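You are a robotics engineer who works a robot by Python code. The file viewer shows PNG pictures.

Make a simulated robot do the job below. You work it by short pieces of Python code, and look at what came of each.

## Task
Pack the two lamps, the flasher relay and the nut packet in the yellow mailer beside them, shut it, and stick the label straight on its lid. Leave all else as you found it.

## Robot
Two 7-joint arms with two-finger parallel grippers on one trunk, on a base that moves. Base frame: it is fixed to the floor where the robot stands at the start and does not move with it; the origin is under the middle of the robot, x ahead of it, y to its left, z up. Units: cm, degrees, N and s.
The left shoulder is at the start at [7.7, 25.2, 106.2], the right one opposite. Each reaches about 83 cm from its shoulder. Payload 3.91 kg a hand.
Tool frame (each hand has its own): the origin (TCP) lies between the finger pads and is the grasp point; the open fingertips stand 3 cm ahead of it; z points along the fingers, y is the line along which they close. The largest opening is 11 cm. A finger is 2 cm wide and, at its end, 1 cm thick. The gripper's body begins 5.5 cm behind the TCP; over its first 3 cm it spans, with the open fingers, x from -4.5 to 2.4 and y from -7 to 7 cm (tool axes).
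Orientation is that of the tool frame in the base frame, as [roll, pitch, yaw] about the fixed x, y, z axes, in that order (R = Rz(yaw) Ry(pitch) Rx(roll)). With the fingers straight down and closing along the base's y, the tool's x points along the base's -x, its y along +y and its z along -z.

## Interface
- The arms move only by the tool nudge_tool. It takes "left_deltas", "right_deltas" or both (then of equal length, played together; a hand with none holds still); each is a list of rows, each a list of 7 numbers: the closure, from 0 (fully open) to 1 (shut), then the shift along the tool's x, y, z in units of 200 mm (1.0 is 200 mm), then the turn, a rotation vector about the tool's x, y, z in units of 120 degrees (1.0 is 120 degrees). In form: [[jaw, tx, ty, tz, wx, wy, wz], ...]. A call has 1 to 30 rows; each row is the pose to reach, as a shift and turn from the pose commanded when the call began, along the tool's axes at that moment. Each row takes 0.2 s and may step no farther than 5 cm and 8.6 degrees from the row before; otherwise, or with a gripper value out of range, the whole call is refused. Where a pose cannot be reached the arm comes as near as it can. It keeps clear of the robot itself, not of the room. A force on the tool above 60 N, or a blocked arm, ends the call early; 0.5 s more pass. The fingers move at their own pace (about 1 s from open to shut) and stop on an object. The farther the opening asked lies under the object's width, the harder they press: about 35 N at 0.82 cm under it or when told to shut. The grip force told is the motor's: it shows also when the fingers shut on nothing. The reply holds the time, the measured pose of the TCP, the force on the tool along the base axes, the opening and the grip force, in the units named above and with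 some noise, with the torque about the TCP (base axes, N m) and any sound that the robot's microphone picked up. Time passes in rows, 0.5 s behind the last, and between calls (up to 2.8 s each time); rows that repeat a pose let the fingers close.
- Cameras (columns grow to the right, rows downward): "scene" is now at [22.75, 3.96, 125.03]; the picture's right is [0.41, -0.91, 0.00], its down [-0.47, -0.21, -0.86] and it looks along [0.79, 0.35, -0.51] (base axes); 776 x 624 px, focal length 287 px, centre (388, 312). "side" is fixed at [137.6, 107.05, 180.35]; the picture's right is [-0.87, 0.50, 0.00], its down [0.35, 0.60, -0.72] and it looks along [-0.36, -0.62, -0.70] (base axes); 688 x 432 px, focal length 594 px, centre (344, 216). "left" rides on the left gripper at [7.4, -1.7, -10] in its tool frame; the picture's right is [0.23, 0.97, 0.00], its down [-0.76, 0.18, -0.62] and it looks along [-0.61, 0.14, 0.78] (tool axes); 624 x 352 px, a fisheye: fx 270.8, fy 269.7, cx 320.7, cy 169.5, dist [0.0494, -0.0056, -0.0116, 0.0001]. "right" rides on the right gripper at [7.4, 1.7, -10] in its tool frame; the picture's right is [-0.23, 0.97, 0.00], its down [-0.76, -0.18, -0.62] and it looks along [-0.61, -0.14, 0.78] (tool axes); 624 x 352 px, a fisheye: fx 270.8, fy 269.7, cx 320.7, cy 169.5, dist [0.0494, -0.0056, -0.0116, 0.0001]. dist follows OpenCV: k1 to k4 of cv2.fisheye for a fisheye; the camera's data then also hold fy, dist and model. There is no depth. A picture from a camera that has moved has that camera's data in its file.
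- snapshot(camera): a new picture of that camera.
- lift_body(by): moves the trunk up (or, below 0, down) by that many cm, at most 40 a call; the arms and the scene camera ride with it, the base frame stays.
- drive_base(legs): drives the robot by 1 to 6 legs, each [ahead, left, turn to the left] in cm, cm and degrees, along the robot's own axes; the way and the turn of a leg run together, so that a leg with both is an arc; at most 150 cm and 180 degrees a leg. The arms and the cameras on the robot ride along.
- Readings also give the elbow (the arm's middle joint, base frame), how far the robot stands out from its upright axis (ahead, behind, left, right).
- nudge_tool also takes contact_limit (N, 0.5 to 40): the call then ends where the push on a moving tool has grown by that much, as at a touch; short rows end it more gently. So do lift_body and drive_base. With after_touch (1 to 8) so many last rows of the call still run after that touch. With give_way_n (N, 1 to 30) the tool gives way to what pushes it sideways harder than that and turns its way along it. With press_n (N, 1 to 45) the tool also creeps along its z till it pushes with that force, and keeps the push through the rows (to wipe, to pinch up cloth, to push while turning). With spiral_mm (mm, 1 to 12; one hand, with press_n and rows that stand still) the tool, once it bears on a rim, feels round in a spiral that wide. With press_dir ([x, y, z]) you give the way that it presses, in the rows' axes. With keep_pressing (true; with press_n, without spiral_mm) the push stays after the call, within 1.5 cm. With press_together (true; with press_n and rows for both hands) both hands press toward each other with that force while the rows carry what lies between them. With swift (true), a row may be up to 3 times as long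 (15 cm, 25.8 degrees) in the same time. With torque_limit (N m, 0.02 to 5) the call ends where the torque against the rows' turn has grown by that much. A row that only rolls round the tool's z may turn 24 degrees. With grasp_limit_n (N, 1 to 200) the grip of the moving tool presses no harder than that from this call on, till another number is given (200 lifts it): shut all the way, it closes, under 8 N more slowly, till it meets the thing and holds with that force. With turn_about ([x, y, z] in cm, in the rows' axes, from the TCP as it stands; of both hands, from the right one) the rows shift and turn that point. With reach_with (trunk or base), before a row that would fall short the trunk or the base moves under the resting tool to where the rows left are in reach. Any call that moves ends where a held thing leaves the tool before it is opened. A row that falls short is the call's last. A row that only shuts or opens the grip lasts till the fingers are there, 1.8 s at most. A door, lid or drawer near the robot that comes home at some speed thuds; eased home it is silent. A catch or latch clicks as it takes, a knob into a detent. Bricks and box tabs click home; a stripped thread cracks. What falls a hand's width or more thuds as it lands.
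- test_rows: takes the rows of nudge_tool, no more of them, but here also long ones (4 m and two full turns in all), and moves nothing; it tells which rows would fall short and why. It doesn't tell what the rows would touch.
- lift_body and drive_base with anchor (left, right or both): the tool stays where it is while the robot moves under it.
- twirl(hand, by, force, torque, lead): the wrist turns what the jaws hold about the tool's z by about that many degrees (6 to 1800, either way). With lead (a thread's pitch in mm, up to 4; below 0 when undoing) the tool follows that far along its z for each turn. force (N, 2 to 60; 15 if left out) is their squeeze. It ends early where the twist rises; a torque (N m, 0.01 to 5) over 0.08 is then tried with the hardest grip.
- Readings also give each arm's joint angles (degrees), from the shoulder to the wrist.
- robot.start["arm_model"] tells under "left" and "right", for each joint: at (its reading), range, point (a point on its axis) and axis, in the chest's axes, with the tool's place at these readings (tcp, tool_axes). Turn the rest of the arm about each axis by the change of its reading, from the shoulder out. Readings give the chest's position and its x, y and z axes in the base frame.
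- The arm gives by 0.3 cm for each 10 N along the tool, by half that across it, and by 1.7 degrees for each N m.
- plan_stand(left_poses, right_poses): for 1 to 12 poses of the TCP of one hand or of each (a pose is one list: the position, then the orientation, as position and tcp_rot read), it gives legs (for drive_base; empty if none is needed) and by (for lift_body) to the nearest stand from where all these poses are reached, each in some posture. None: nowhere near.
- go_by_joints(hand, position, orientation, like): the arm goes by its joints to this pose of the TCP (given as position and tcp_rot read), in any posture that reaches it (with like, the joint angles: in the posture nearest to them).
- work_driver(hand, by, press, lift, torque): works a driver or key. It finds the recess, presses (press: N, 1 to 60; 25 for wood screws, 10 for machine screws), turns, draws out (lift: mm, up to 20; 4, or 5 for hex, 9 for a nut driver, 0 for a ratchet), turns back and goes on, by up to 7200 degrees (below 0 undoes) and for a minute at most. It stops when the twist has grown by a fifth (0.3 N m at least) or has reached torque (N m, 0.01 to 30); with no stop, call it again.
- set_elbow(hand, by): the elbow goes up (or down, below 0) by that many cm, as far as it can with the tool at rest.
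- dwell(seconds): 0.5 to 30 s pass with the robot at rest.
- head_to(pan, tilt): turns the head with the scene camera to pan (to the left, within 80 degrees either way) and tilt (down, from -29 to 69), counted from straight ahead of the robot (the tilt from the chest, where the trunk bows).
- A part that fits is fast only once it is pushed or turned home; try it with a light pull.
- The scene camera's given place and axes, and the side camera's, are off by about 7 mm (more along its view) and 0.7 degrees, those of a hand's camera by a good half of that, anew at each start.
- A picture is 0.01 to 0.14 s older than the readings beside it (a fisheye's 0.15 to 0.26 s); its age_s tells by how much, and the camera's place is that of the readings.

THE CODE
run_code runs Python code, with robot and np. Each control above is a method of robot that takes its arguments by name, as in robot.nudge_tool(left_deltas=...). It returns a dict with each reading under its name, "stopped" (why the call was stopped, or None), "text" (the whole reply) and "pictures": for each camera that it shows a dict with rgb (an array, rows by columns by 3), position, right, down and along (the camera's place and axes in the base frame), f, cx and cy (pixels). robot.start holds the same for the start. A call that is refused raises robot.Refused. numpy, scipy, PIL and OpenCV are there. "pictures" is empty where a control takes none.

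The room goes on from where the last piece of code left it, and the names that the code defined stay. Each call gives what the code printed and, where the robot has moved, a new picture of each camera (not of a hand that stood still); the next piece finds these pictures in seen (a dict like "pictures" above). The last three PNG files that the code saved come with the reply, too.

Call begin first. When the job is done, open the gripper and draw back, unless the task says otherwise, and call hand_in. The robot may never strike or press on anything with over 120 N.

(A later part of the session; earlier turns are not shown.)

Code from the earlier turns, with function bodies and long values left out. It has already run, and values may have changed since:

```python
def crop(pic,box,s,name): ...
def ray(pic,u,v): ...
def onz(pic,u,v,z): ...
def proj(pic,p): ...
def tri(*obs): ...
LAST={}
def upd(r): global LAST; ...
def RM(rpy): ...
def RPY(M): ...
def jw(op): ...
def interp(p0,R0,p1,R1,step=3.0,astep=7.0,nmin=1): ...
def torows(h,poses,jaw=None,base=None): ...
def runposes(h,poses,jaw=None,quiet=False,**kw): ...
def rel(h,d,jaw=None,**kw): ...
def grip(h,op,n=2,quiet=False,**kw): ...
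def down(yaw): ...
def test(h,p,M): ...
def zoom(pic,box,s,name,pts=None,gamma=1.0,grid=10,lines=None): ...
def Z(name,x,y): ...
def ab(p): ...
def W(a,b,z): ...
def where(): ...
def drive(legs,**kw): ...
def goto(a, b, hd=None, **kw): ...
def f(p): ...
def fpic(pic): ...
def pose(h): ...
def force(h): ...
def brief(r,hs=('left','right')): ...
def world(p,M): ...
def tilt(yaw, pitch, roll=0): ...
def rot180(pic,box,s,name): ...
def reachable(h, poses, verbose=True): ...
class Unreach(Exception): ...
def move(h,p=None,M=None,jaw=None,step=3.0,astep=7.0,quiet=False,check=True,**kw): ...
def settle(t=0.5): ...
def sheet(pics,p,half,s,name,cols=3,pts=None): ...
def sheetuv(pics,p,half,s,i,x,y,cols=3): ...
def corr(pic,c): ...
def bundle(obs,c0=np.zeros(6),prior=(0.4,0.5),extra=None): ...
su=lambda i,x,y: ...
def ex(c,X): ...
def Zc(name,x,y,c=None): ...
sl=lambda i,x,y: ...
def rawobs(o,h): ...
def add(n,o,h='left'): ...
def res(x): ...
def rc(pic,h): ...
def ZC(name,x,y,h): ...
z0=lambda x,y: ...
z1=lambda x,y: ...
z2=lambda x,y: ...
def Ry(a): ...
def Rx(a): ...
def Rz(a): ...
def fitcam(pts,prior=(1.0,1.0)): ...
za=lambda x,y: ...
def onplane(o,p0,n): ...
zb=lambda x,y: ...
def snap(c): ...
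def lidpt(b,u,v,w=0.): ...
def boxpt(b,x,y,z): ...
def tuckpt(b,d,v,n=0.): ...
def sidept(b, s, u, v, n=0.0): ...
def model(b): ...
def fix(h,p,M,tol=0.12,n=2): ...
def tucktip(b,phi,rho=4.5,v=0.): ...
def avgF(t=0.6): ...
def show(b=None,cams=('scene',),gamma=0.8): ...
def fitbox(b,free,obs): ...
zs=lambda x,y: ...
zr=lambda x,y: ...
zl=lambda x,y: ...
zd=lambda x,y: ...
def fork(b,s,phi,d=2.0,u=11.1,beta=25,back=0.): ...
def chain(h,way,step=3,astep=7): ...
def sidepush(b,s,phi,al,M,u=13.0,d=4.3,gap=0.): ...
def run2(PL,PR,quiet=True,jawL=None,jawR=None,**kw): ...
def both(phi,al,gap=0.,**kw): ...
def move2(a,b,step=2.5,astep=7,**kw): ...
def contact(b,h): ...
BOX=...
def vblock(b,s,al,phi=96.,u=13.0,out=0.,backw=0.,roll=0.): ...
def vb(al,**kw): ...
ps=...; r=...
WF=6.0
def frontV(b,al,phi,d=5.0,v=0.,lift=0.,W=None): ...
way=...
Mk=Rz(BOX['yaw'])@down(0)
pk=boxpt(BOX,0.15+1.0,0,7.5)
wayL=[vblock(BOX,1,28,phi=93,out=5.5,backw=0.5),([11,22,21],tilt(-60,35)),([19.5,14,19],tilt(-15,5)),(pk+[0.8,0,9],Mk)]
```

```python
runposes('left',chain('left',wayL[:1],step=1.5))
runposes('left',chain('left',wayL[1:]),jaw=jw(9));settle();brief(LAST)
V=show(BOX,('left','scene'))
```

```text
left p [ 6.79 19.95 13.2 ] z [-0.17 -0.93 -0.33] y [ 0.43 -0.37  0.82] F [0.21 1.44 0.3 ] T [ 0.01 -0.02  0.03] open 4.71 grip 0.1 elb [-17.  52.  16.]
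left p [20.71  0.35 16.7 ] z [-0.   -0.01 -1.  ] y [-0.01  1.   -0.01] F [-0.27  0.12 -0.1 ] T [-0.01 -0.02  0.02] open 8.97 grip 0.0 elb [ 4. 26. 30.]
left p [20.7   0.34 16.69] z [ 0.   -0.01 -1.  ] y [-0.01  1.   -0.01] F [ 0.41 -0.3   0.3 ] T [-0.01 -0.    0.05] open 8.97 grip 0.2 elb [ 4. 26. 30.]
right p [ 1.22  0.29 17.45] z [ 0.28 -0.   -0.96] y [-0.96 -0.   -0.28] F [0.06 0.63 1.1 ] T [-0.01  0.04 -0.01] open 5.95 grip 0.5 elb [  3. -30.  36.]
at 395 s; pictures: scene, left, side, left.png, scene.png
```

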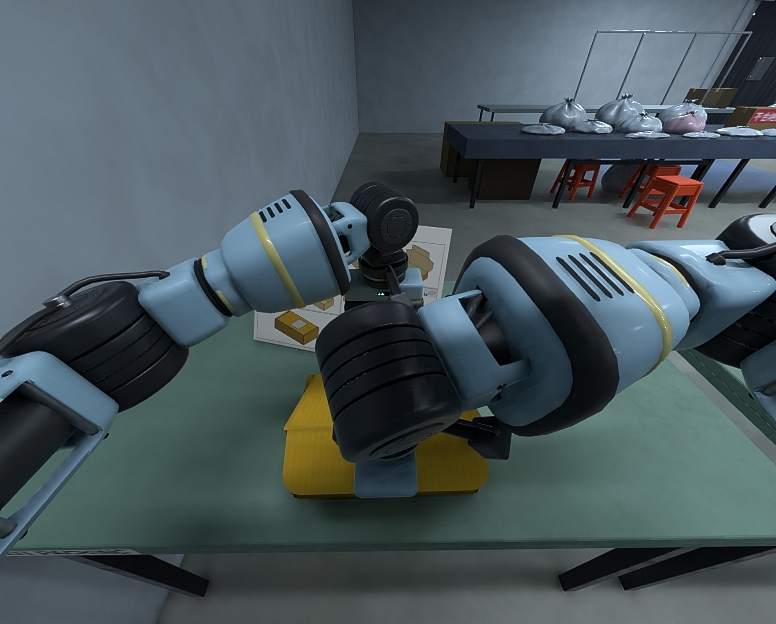

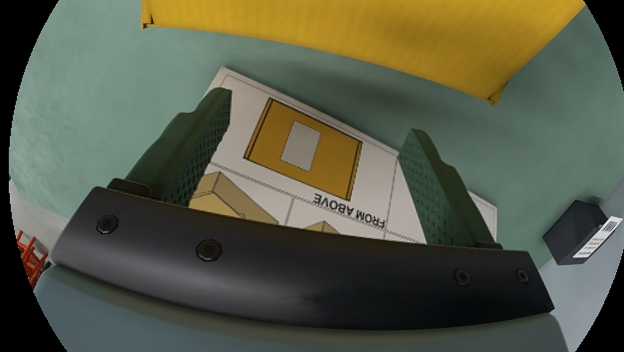

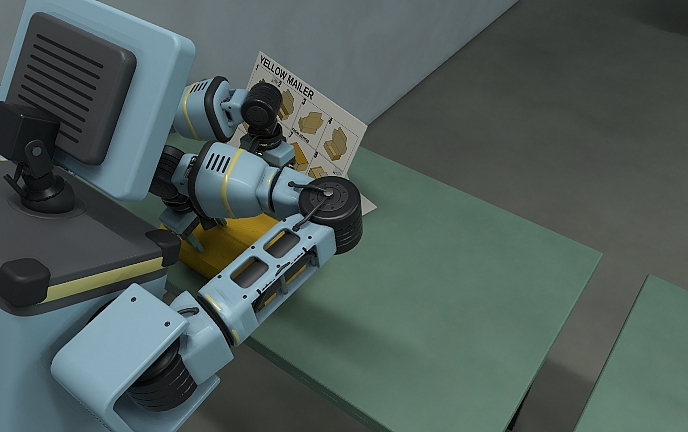

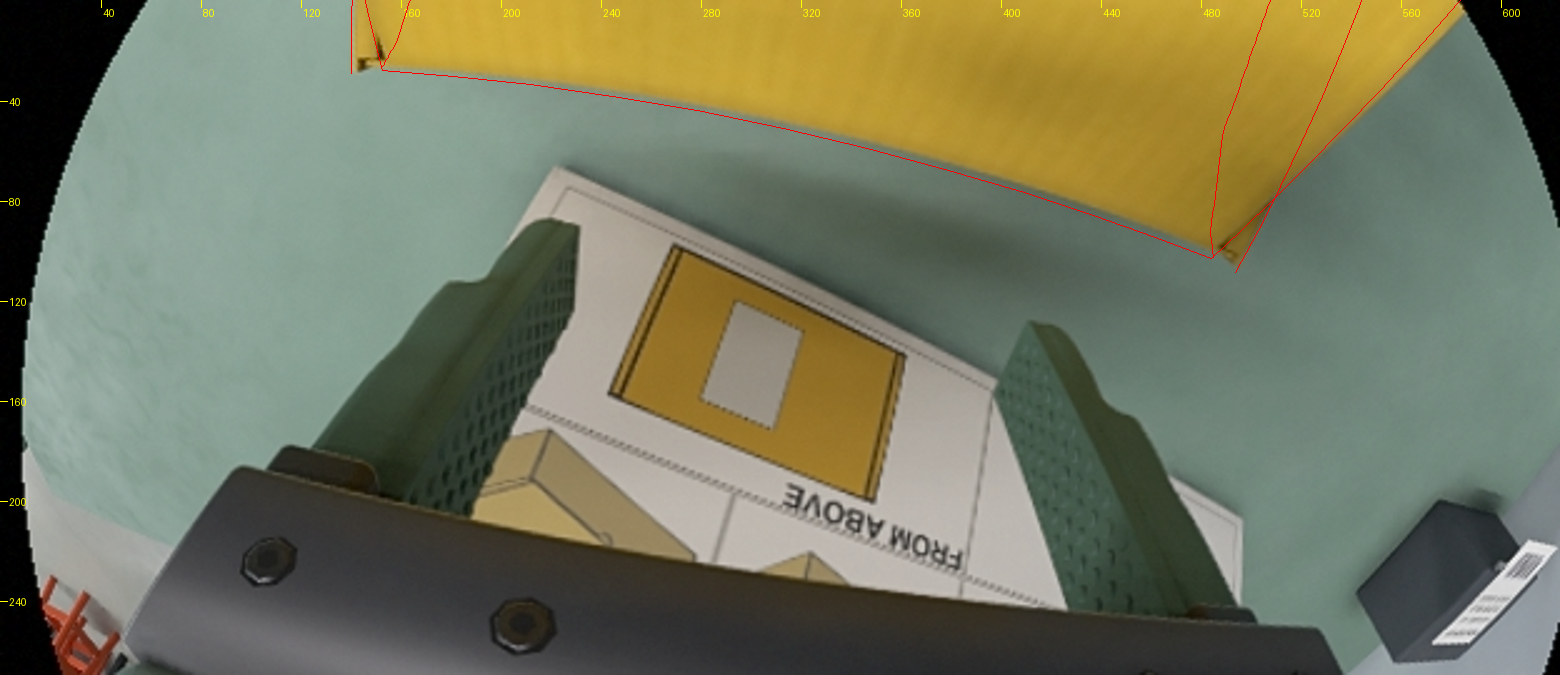

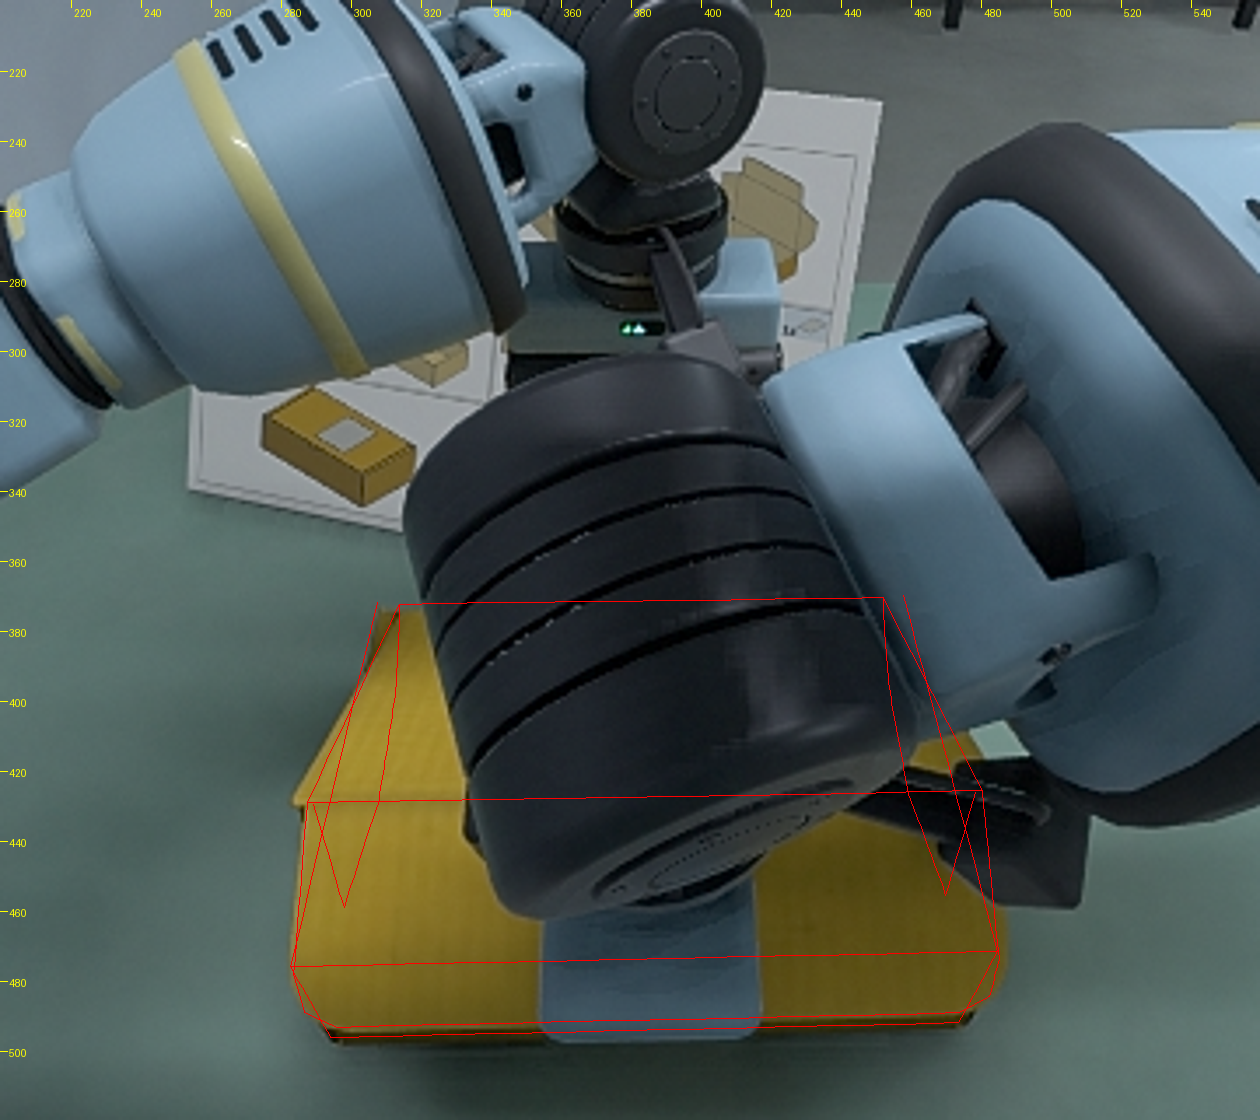

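```python
BOX=fitbox(BOX,['x','y','yaw'],[('BLt',zl(1234,267)),('BRt',zl(352,71)),('FLb',zs(333,1041)),('FRb',zs(967,1023))])
Mk=Rz(BOX['yaw'])@down(0);pk=boxpt(BOX,0.15+1.0,0,7.6)
move('left',pk+[0.8,0,0],Mk,step=1.5,contact_limit=3)
move('left',pk+[0.1,0,0],Mk,step=0.3,contact_limit=2);fix('left',pk+[0.05,0,0],Mk,tol=0.08)
print(*avgF());brief(LAST)
V=show(BOX,('left','right'))
```

```text
{'x': 18.55, 'y': 0.36, 'yaw': 0.6, 'al': 28.0, 't': 56.0, 'L': 90.0, 'R': 90.0} rms 0.75
left p [20.46  0.52  7.7 ] z [-0.  0. -1.] y [-0.01  1.    0.  ] F [-0.08  0.8   0.5 ] T [0.02 0.05 0.03] open 8.97 grip 0.1 elb [ 3. 26. 25.]
left p [19.74  0.39  7.51] z [-0.  0. -1.] y [-0.01  1.    0.  ] F [ 0.58  0.07 -0.5 ] T [ 0.04 -0.02 -0.04] open 8.97 grip 0.1 elb [ 4. 26. 25.]
[0.12 0.27 0.  ] [0.26 0.1  0.7 ] [ 0.01 -0.05  0.02] [0.02 0.   0.02]
left p [19.76  0.52  7.57] z [-0.  0. -1.] y [-0.01  1.    0.  ] F [0.12 0.27 0.  ] T [ 0.01 -0.05  0.02] open 8.97 grip 0.0 elb [ 3. 27. 25.]
right p [ 1.22  0.29 17.45] z [ 0.28 -0.   -0.96] y [-0.96 -0.   -0.28] F [0.26 0.1  0.7 ] T [0.02 0.   0.02] open 5.95 grip 0.0 elb [  3. -29.  36.]
at 402 s; pictures: scene, left, side, left.png, right.png
```

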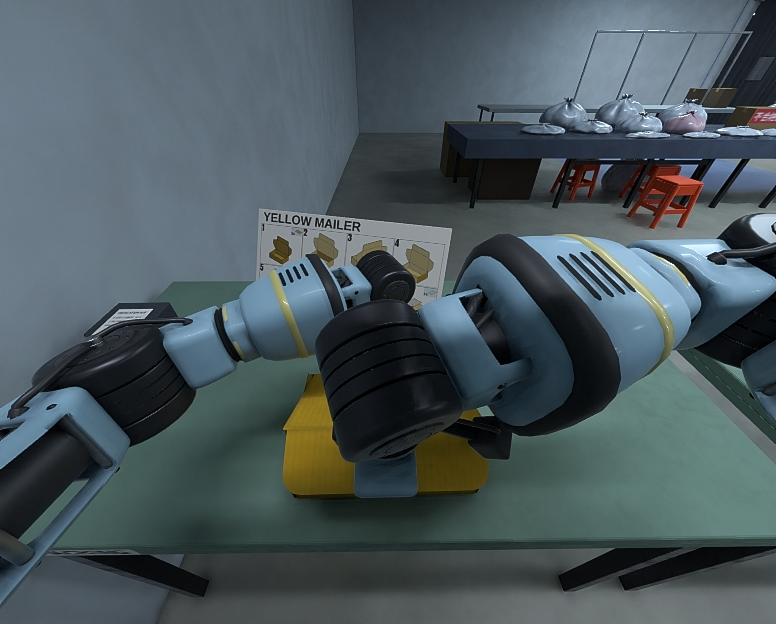

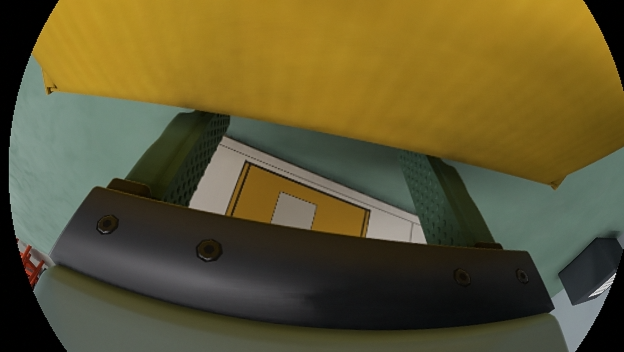

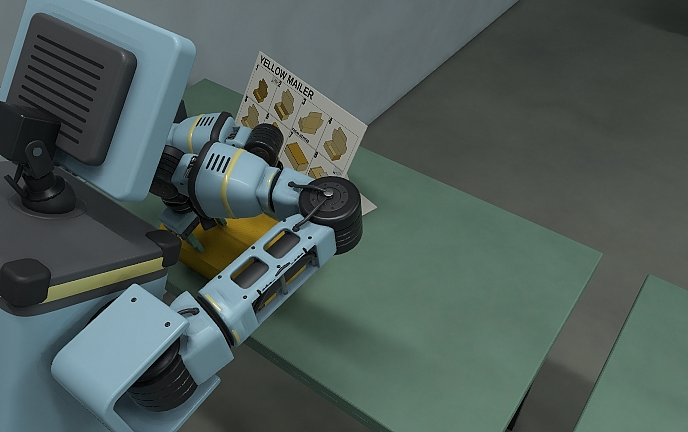

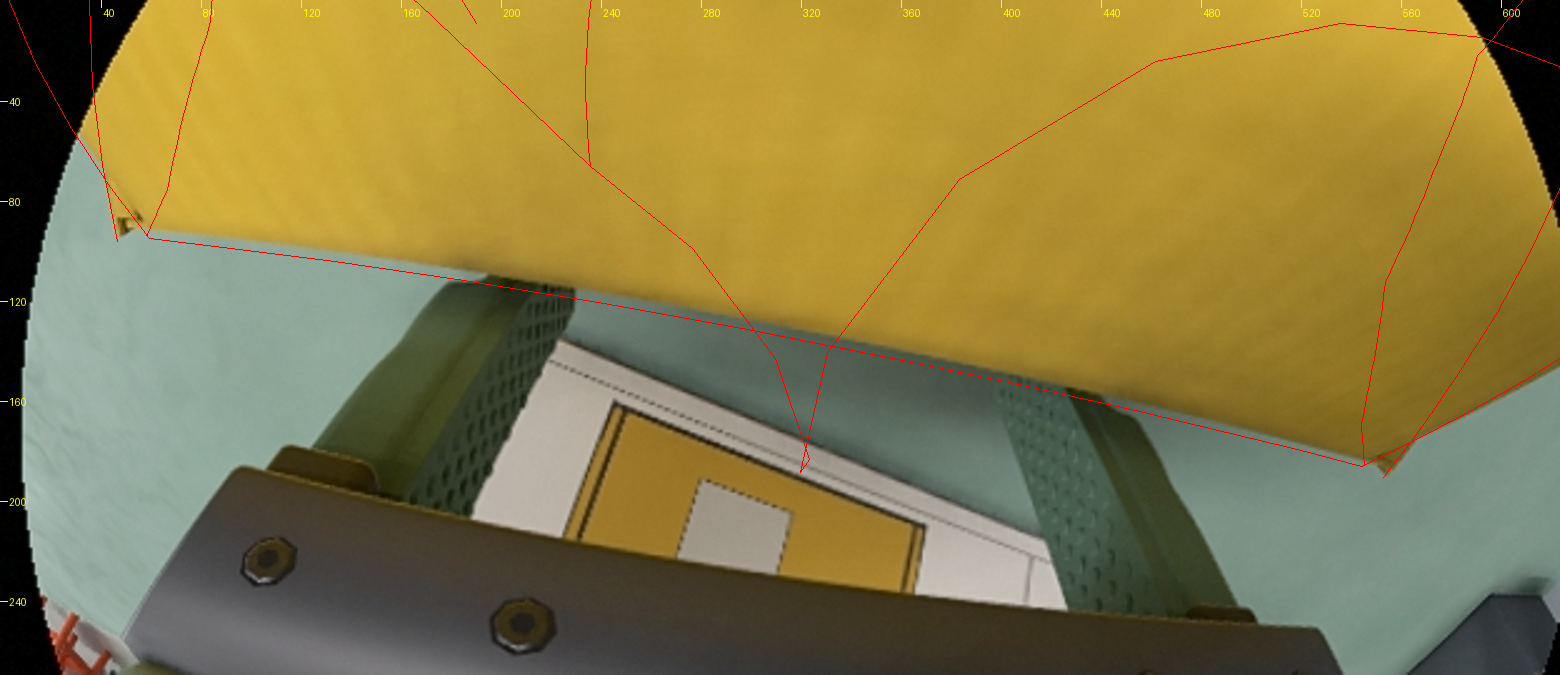

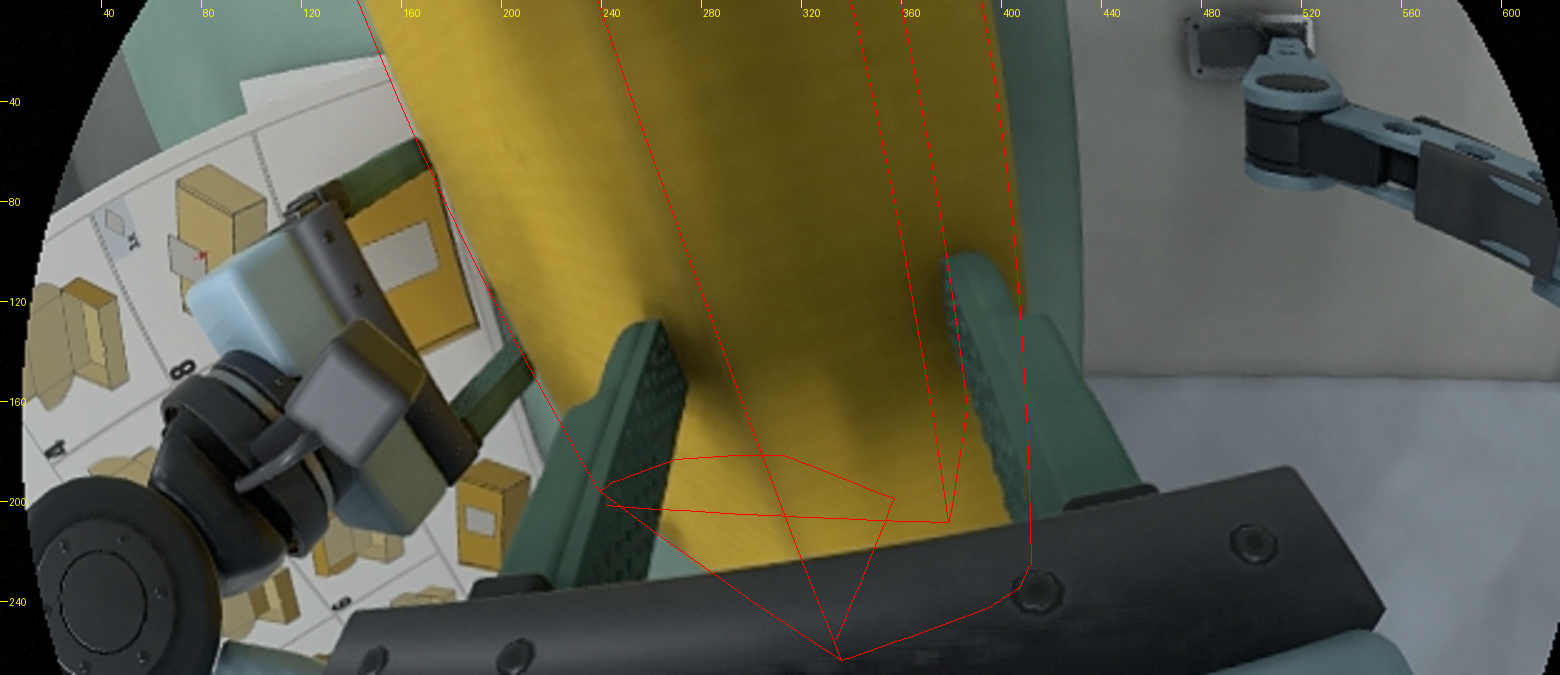

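```python
ps=[frontV(BOX,28-1.0*t,56+44*t,lift=0.1) for t in np.linspace(0,1,13)[1:]]
runposes('right',ps,contact_limit=10);brief(LAST)
V=show(dict(BOX,al=27,t=100),('right','side','scene'),gamma=0.65)
```

```text
right p [ 2.41  0.29 14.93] z [ 0.52  0.01 -0.86] y [-0.86 -0.01 -0.52] F [-2.95  3.42  2.2 ] T [0.02 0.17 0.  ] open 6.03 grip 1.6 elb [  4. -29.  36.]
left p [19.77  0.53  7.6 ] z [-0.  0. -1.] y [-0.01  1.    0.  ] F [ 1.33 -0.71 -0.2 ] T [-0.01 -0.    0.06] open 8.97 grip 0.2 elb [ 3. 27. 25.]
right p [ 2.41  0.29 14.93] z [ 0.52  0.01 -0.86] y [-0.86 -0.01 -0.52] F [-2.95  3.42  2.2 ] T [0.02 0.17 0.  ] open 6.03 grip 1.6 elb [  4. -29.  36.]
at 405 s; pictures: scene, right, side, right.png, side.png, scene.png
```

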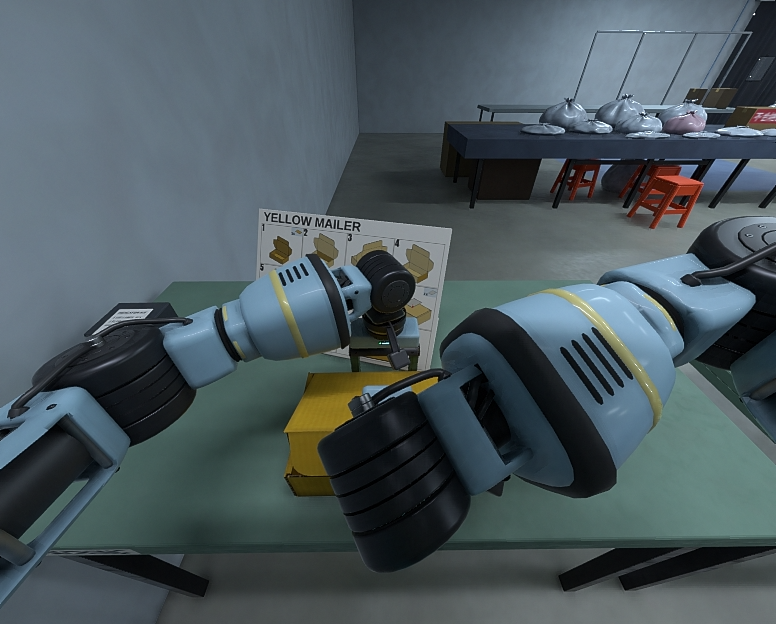

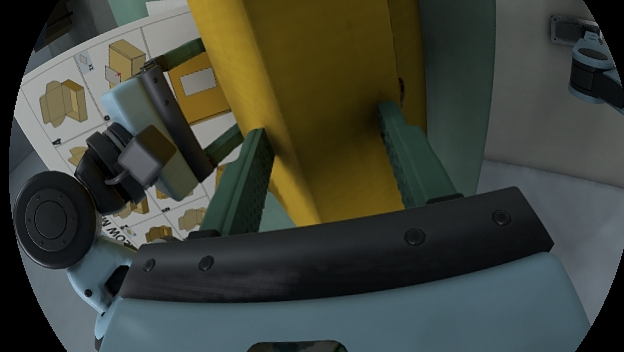

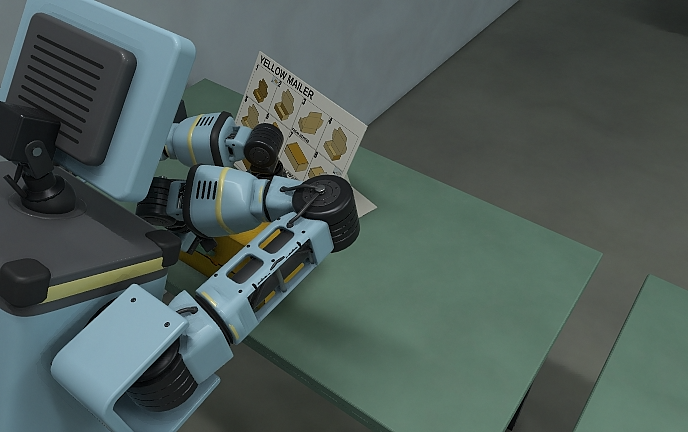

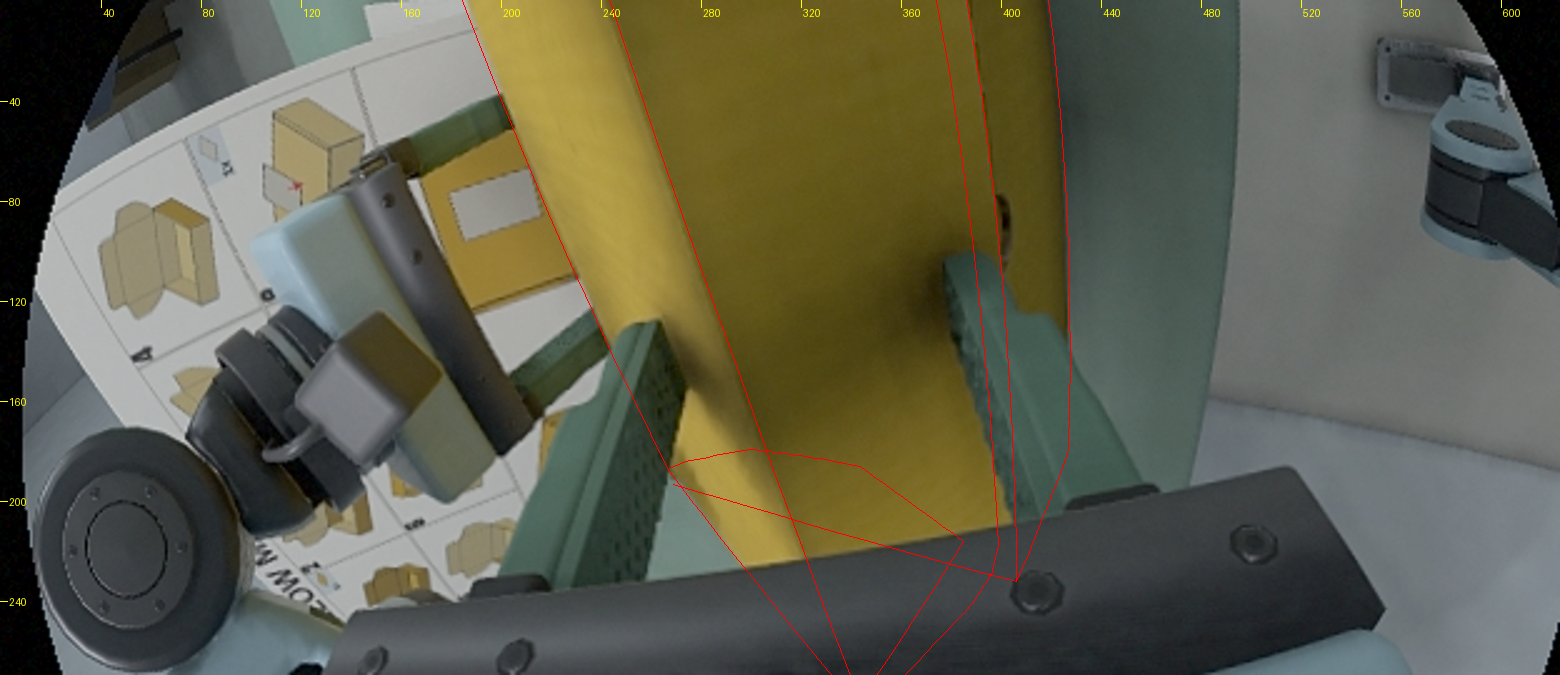

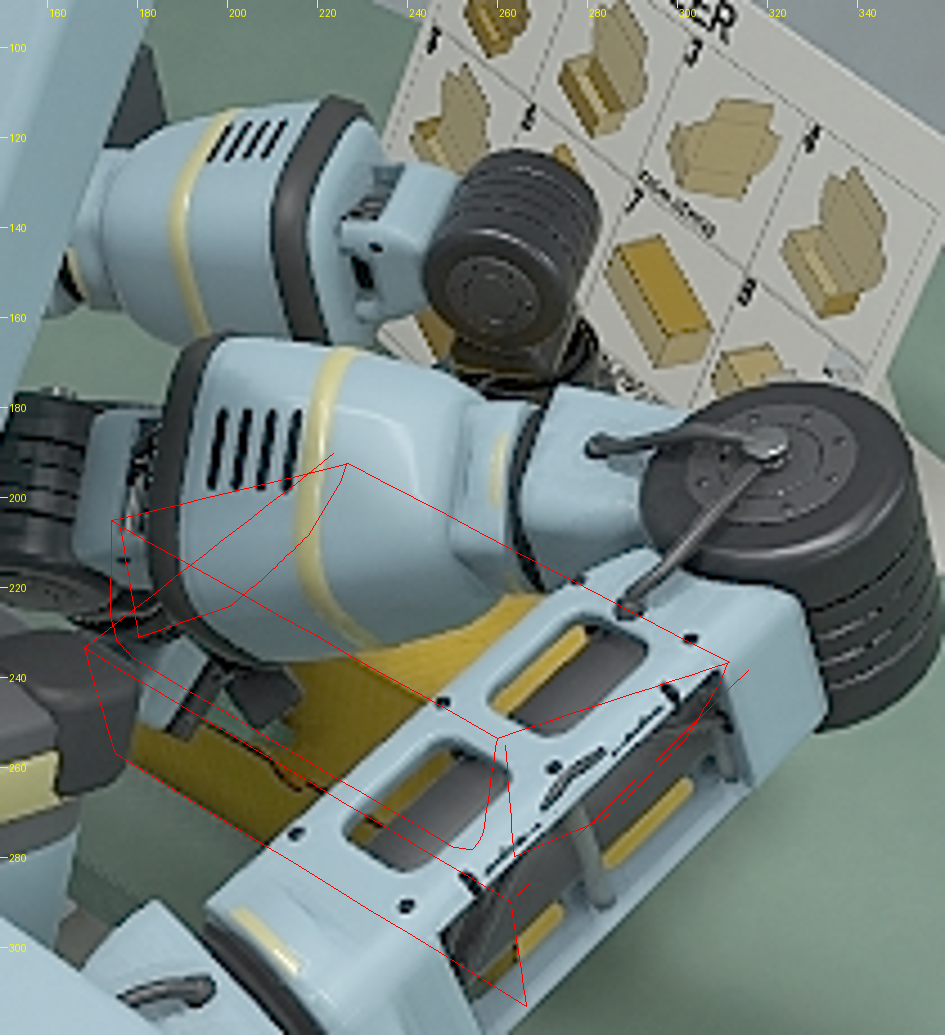

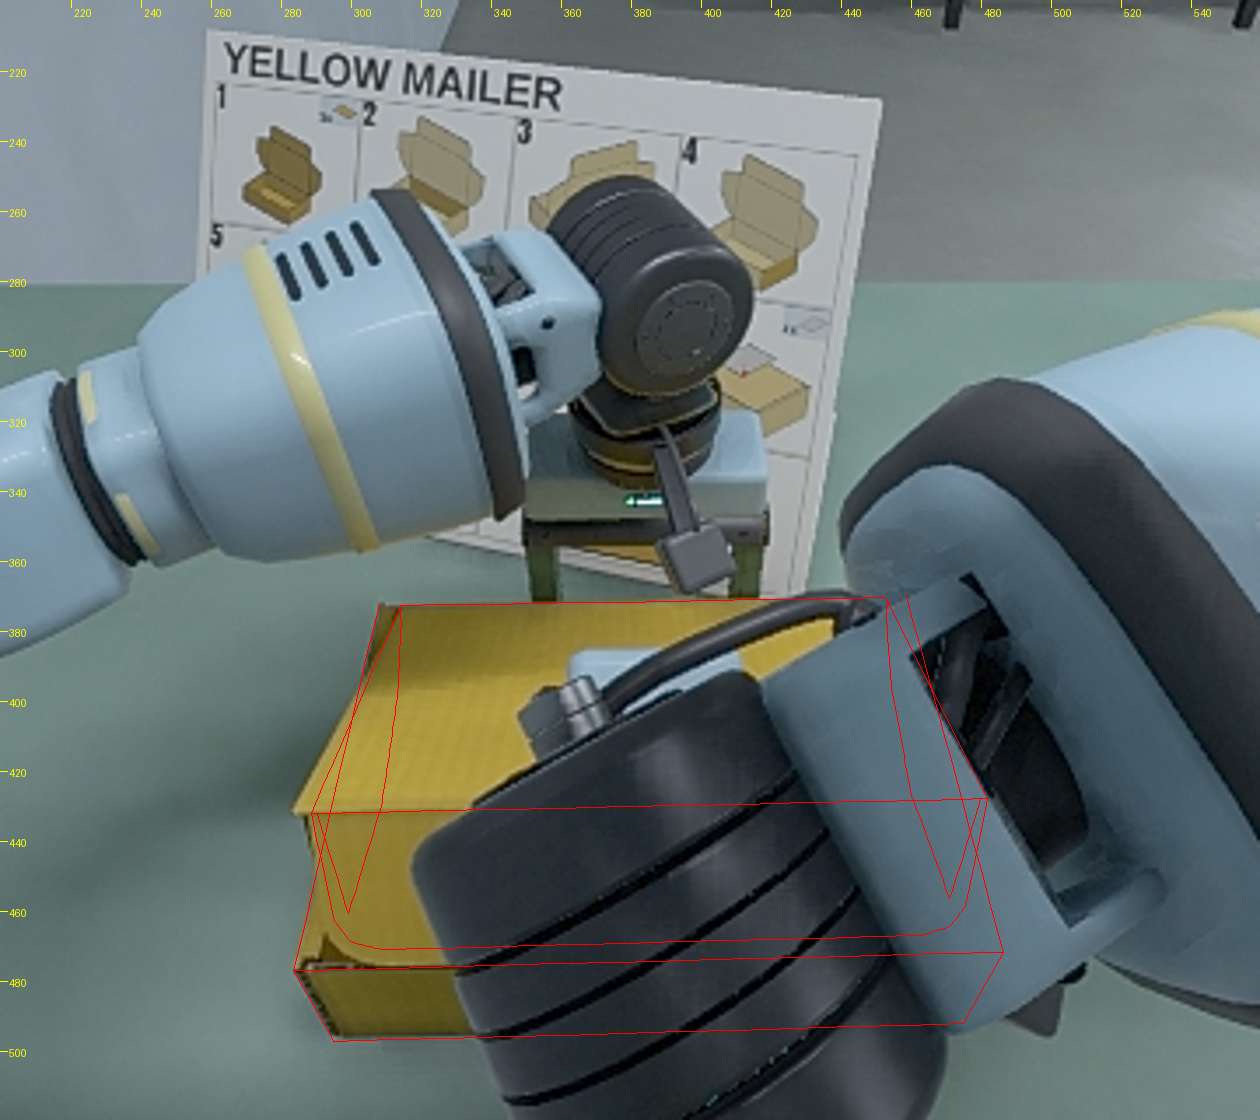

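```python
p,M=pose('right');Bt=p+M@np.array([0,3.0,3]);At=p+M@np.array([0,-3.0,3]);print('A',At,'B',Bt)
def xz(o):
    oo,d=ray(*o);return oo[[0,2]]+np.array([np.radians(BOX['yaw'])*oo[1],0]),np.array([d[0]+np.radians(BOX['yaw'])*d[1],d[2]])
def inter(l1,l2):
    t=np.linalg.solve(np.array([l1[1],-l2[1]]).T,l2[0]-l1[0]);return l1[0]+t[0]*l1[1]
zoom(V['right'],(340,0,440,130),9,'a.png',grid=10,gamma=0.55)
zoom(V['scene'],(275,420,335,500),14,'b.png',grid=10,gamma=0.55)
zoom(V['side'],(175,235,245,285),14,'c.png',grid=10,gamma=0.55)
for nm,o in dict(cr=zr(690,230),cs=zs(400,811),er=zr(985,120),es=zs(420,963)).items(): print(nm,xz(o))
```

```text
A [ 6.53  0.37 13.92] B [ 1.4   0.3  10.81]
cr (array([-4.07, 22.54]), array([ 0.68, -0.66]))
cs (array([-14.66,  49.61]), array([ 0.46, -0.86]))
er (array([-4.07, 22.54]), array([ 0.32, -0.91]))
es (array([-14.66,  49.61]), array([ 0.35, -0.92]))
at 405 s; pictures: a.png, b.png, c.png
```

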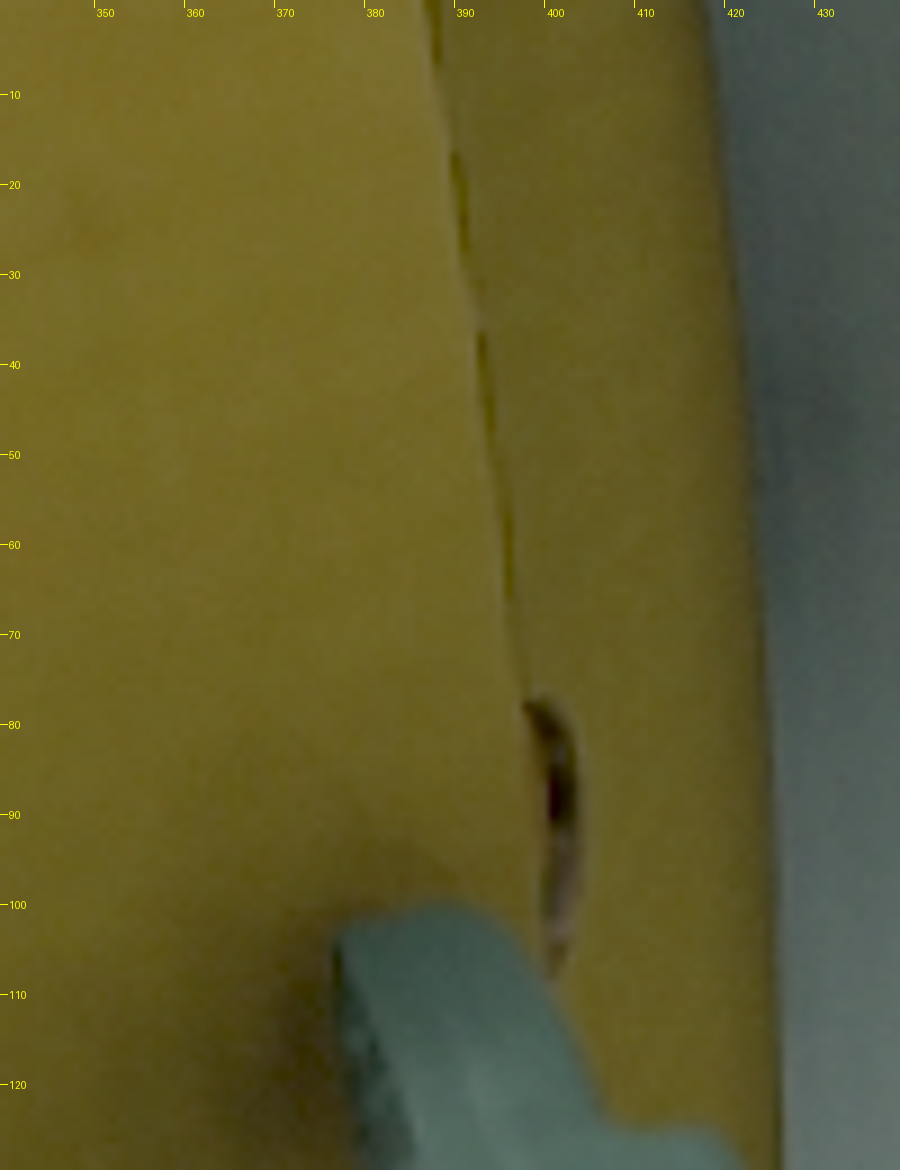

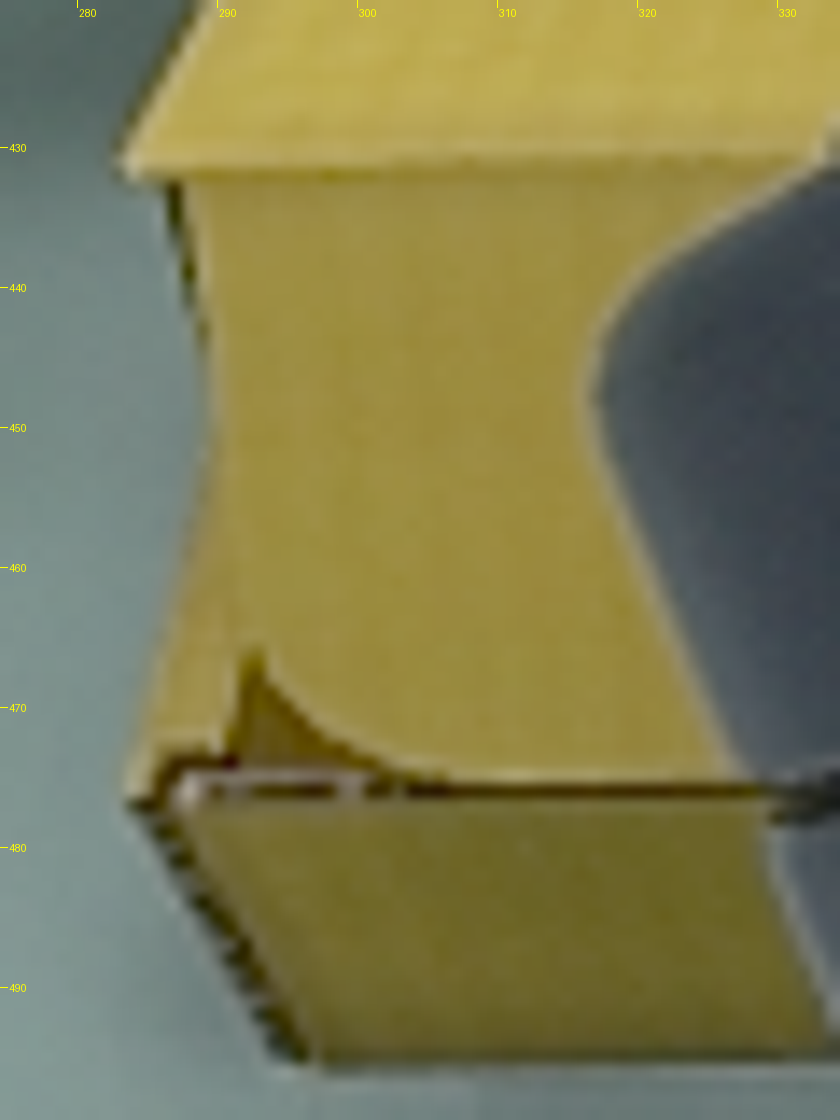

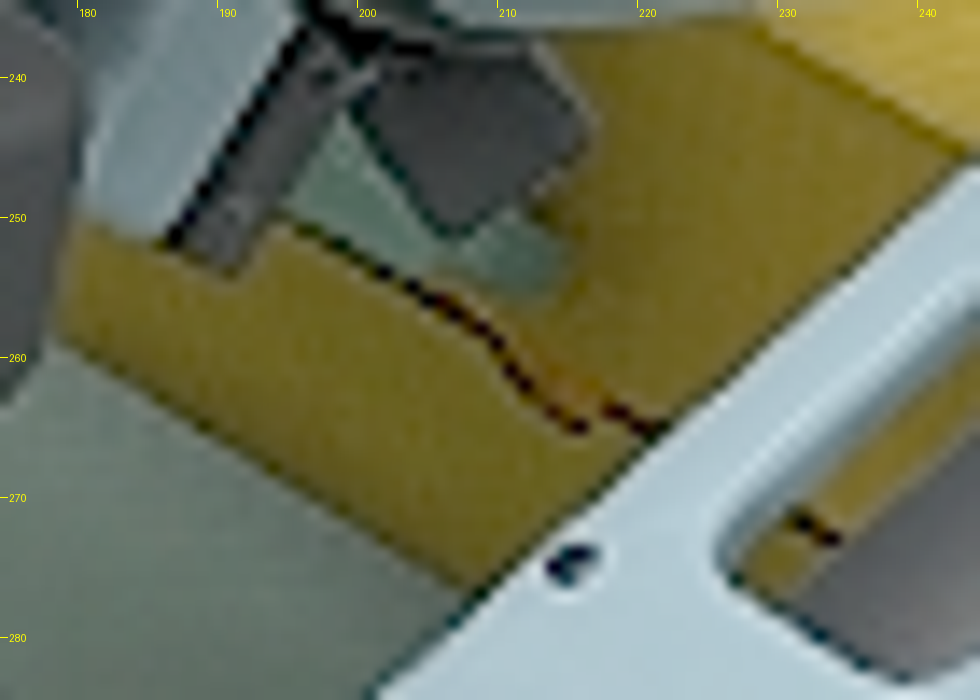

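```python
ps=[frontV(BOX,27-1.7*t,100+8.5*t,lift=0.1,v=0.1) for t in np.linspace(0,1,5)[1:]]
runposes('right',ps,contact_limit=8);brief(LAST)
V=show(dict(BOX,al=25.3,t=108.5),('right','scene'),gamma=0.65)
zoom(V['right'],(340,0,440,130),9,'a.png',grid=10,gamma=0.55)
zoom(V['scene'],(275,420,335,500),14,'b.png',grid=10,gamma=0.55)
```

```text
right p [ 3.28  0.19 14.34] z [ 0.5   0.   -0.87] y [-0.87 -0.01 -0.5 ] F [-4.77  0.62  1.6 ] T [0.03 0.19 0.02] open 6.02 grip 1.7 elb [  4. -29.  36.]
left p [19.79  0.53  7.61] z [-0.  0. -1.] y [-0.01  1.    0.  ] F [ 2.05 -0.81  0.5 ] T [0.02 0.02 0.11] open 8.99 grip 0.0 elb [ 3. 27. 25.]
right p [ 3.28  0.19 14.34] z [ 0.5   0.   -0.87] y [-0.87 -0.01 -0.5 ] F [-4.77  0.62  1.6 ] T [0.03 0.19 0.02] open 6.02 grip 1.7 elb [  4. -29.  36.]
at 406 s; pictures: scene, right, side, scene.png, a.png, b.png
```

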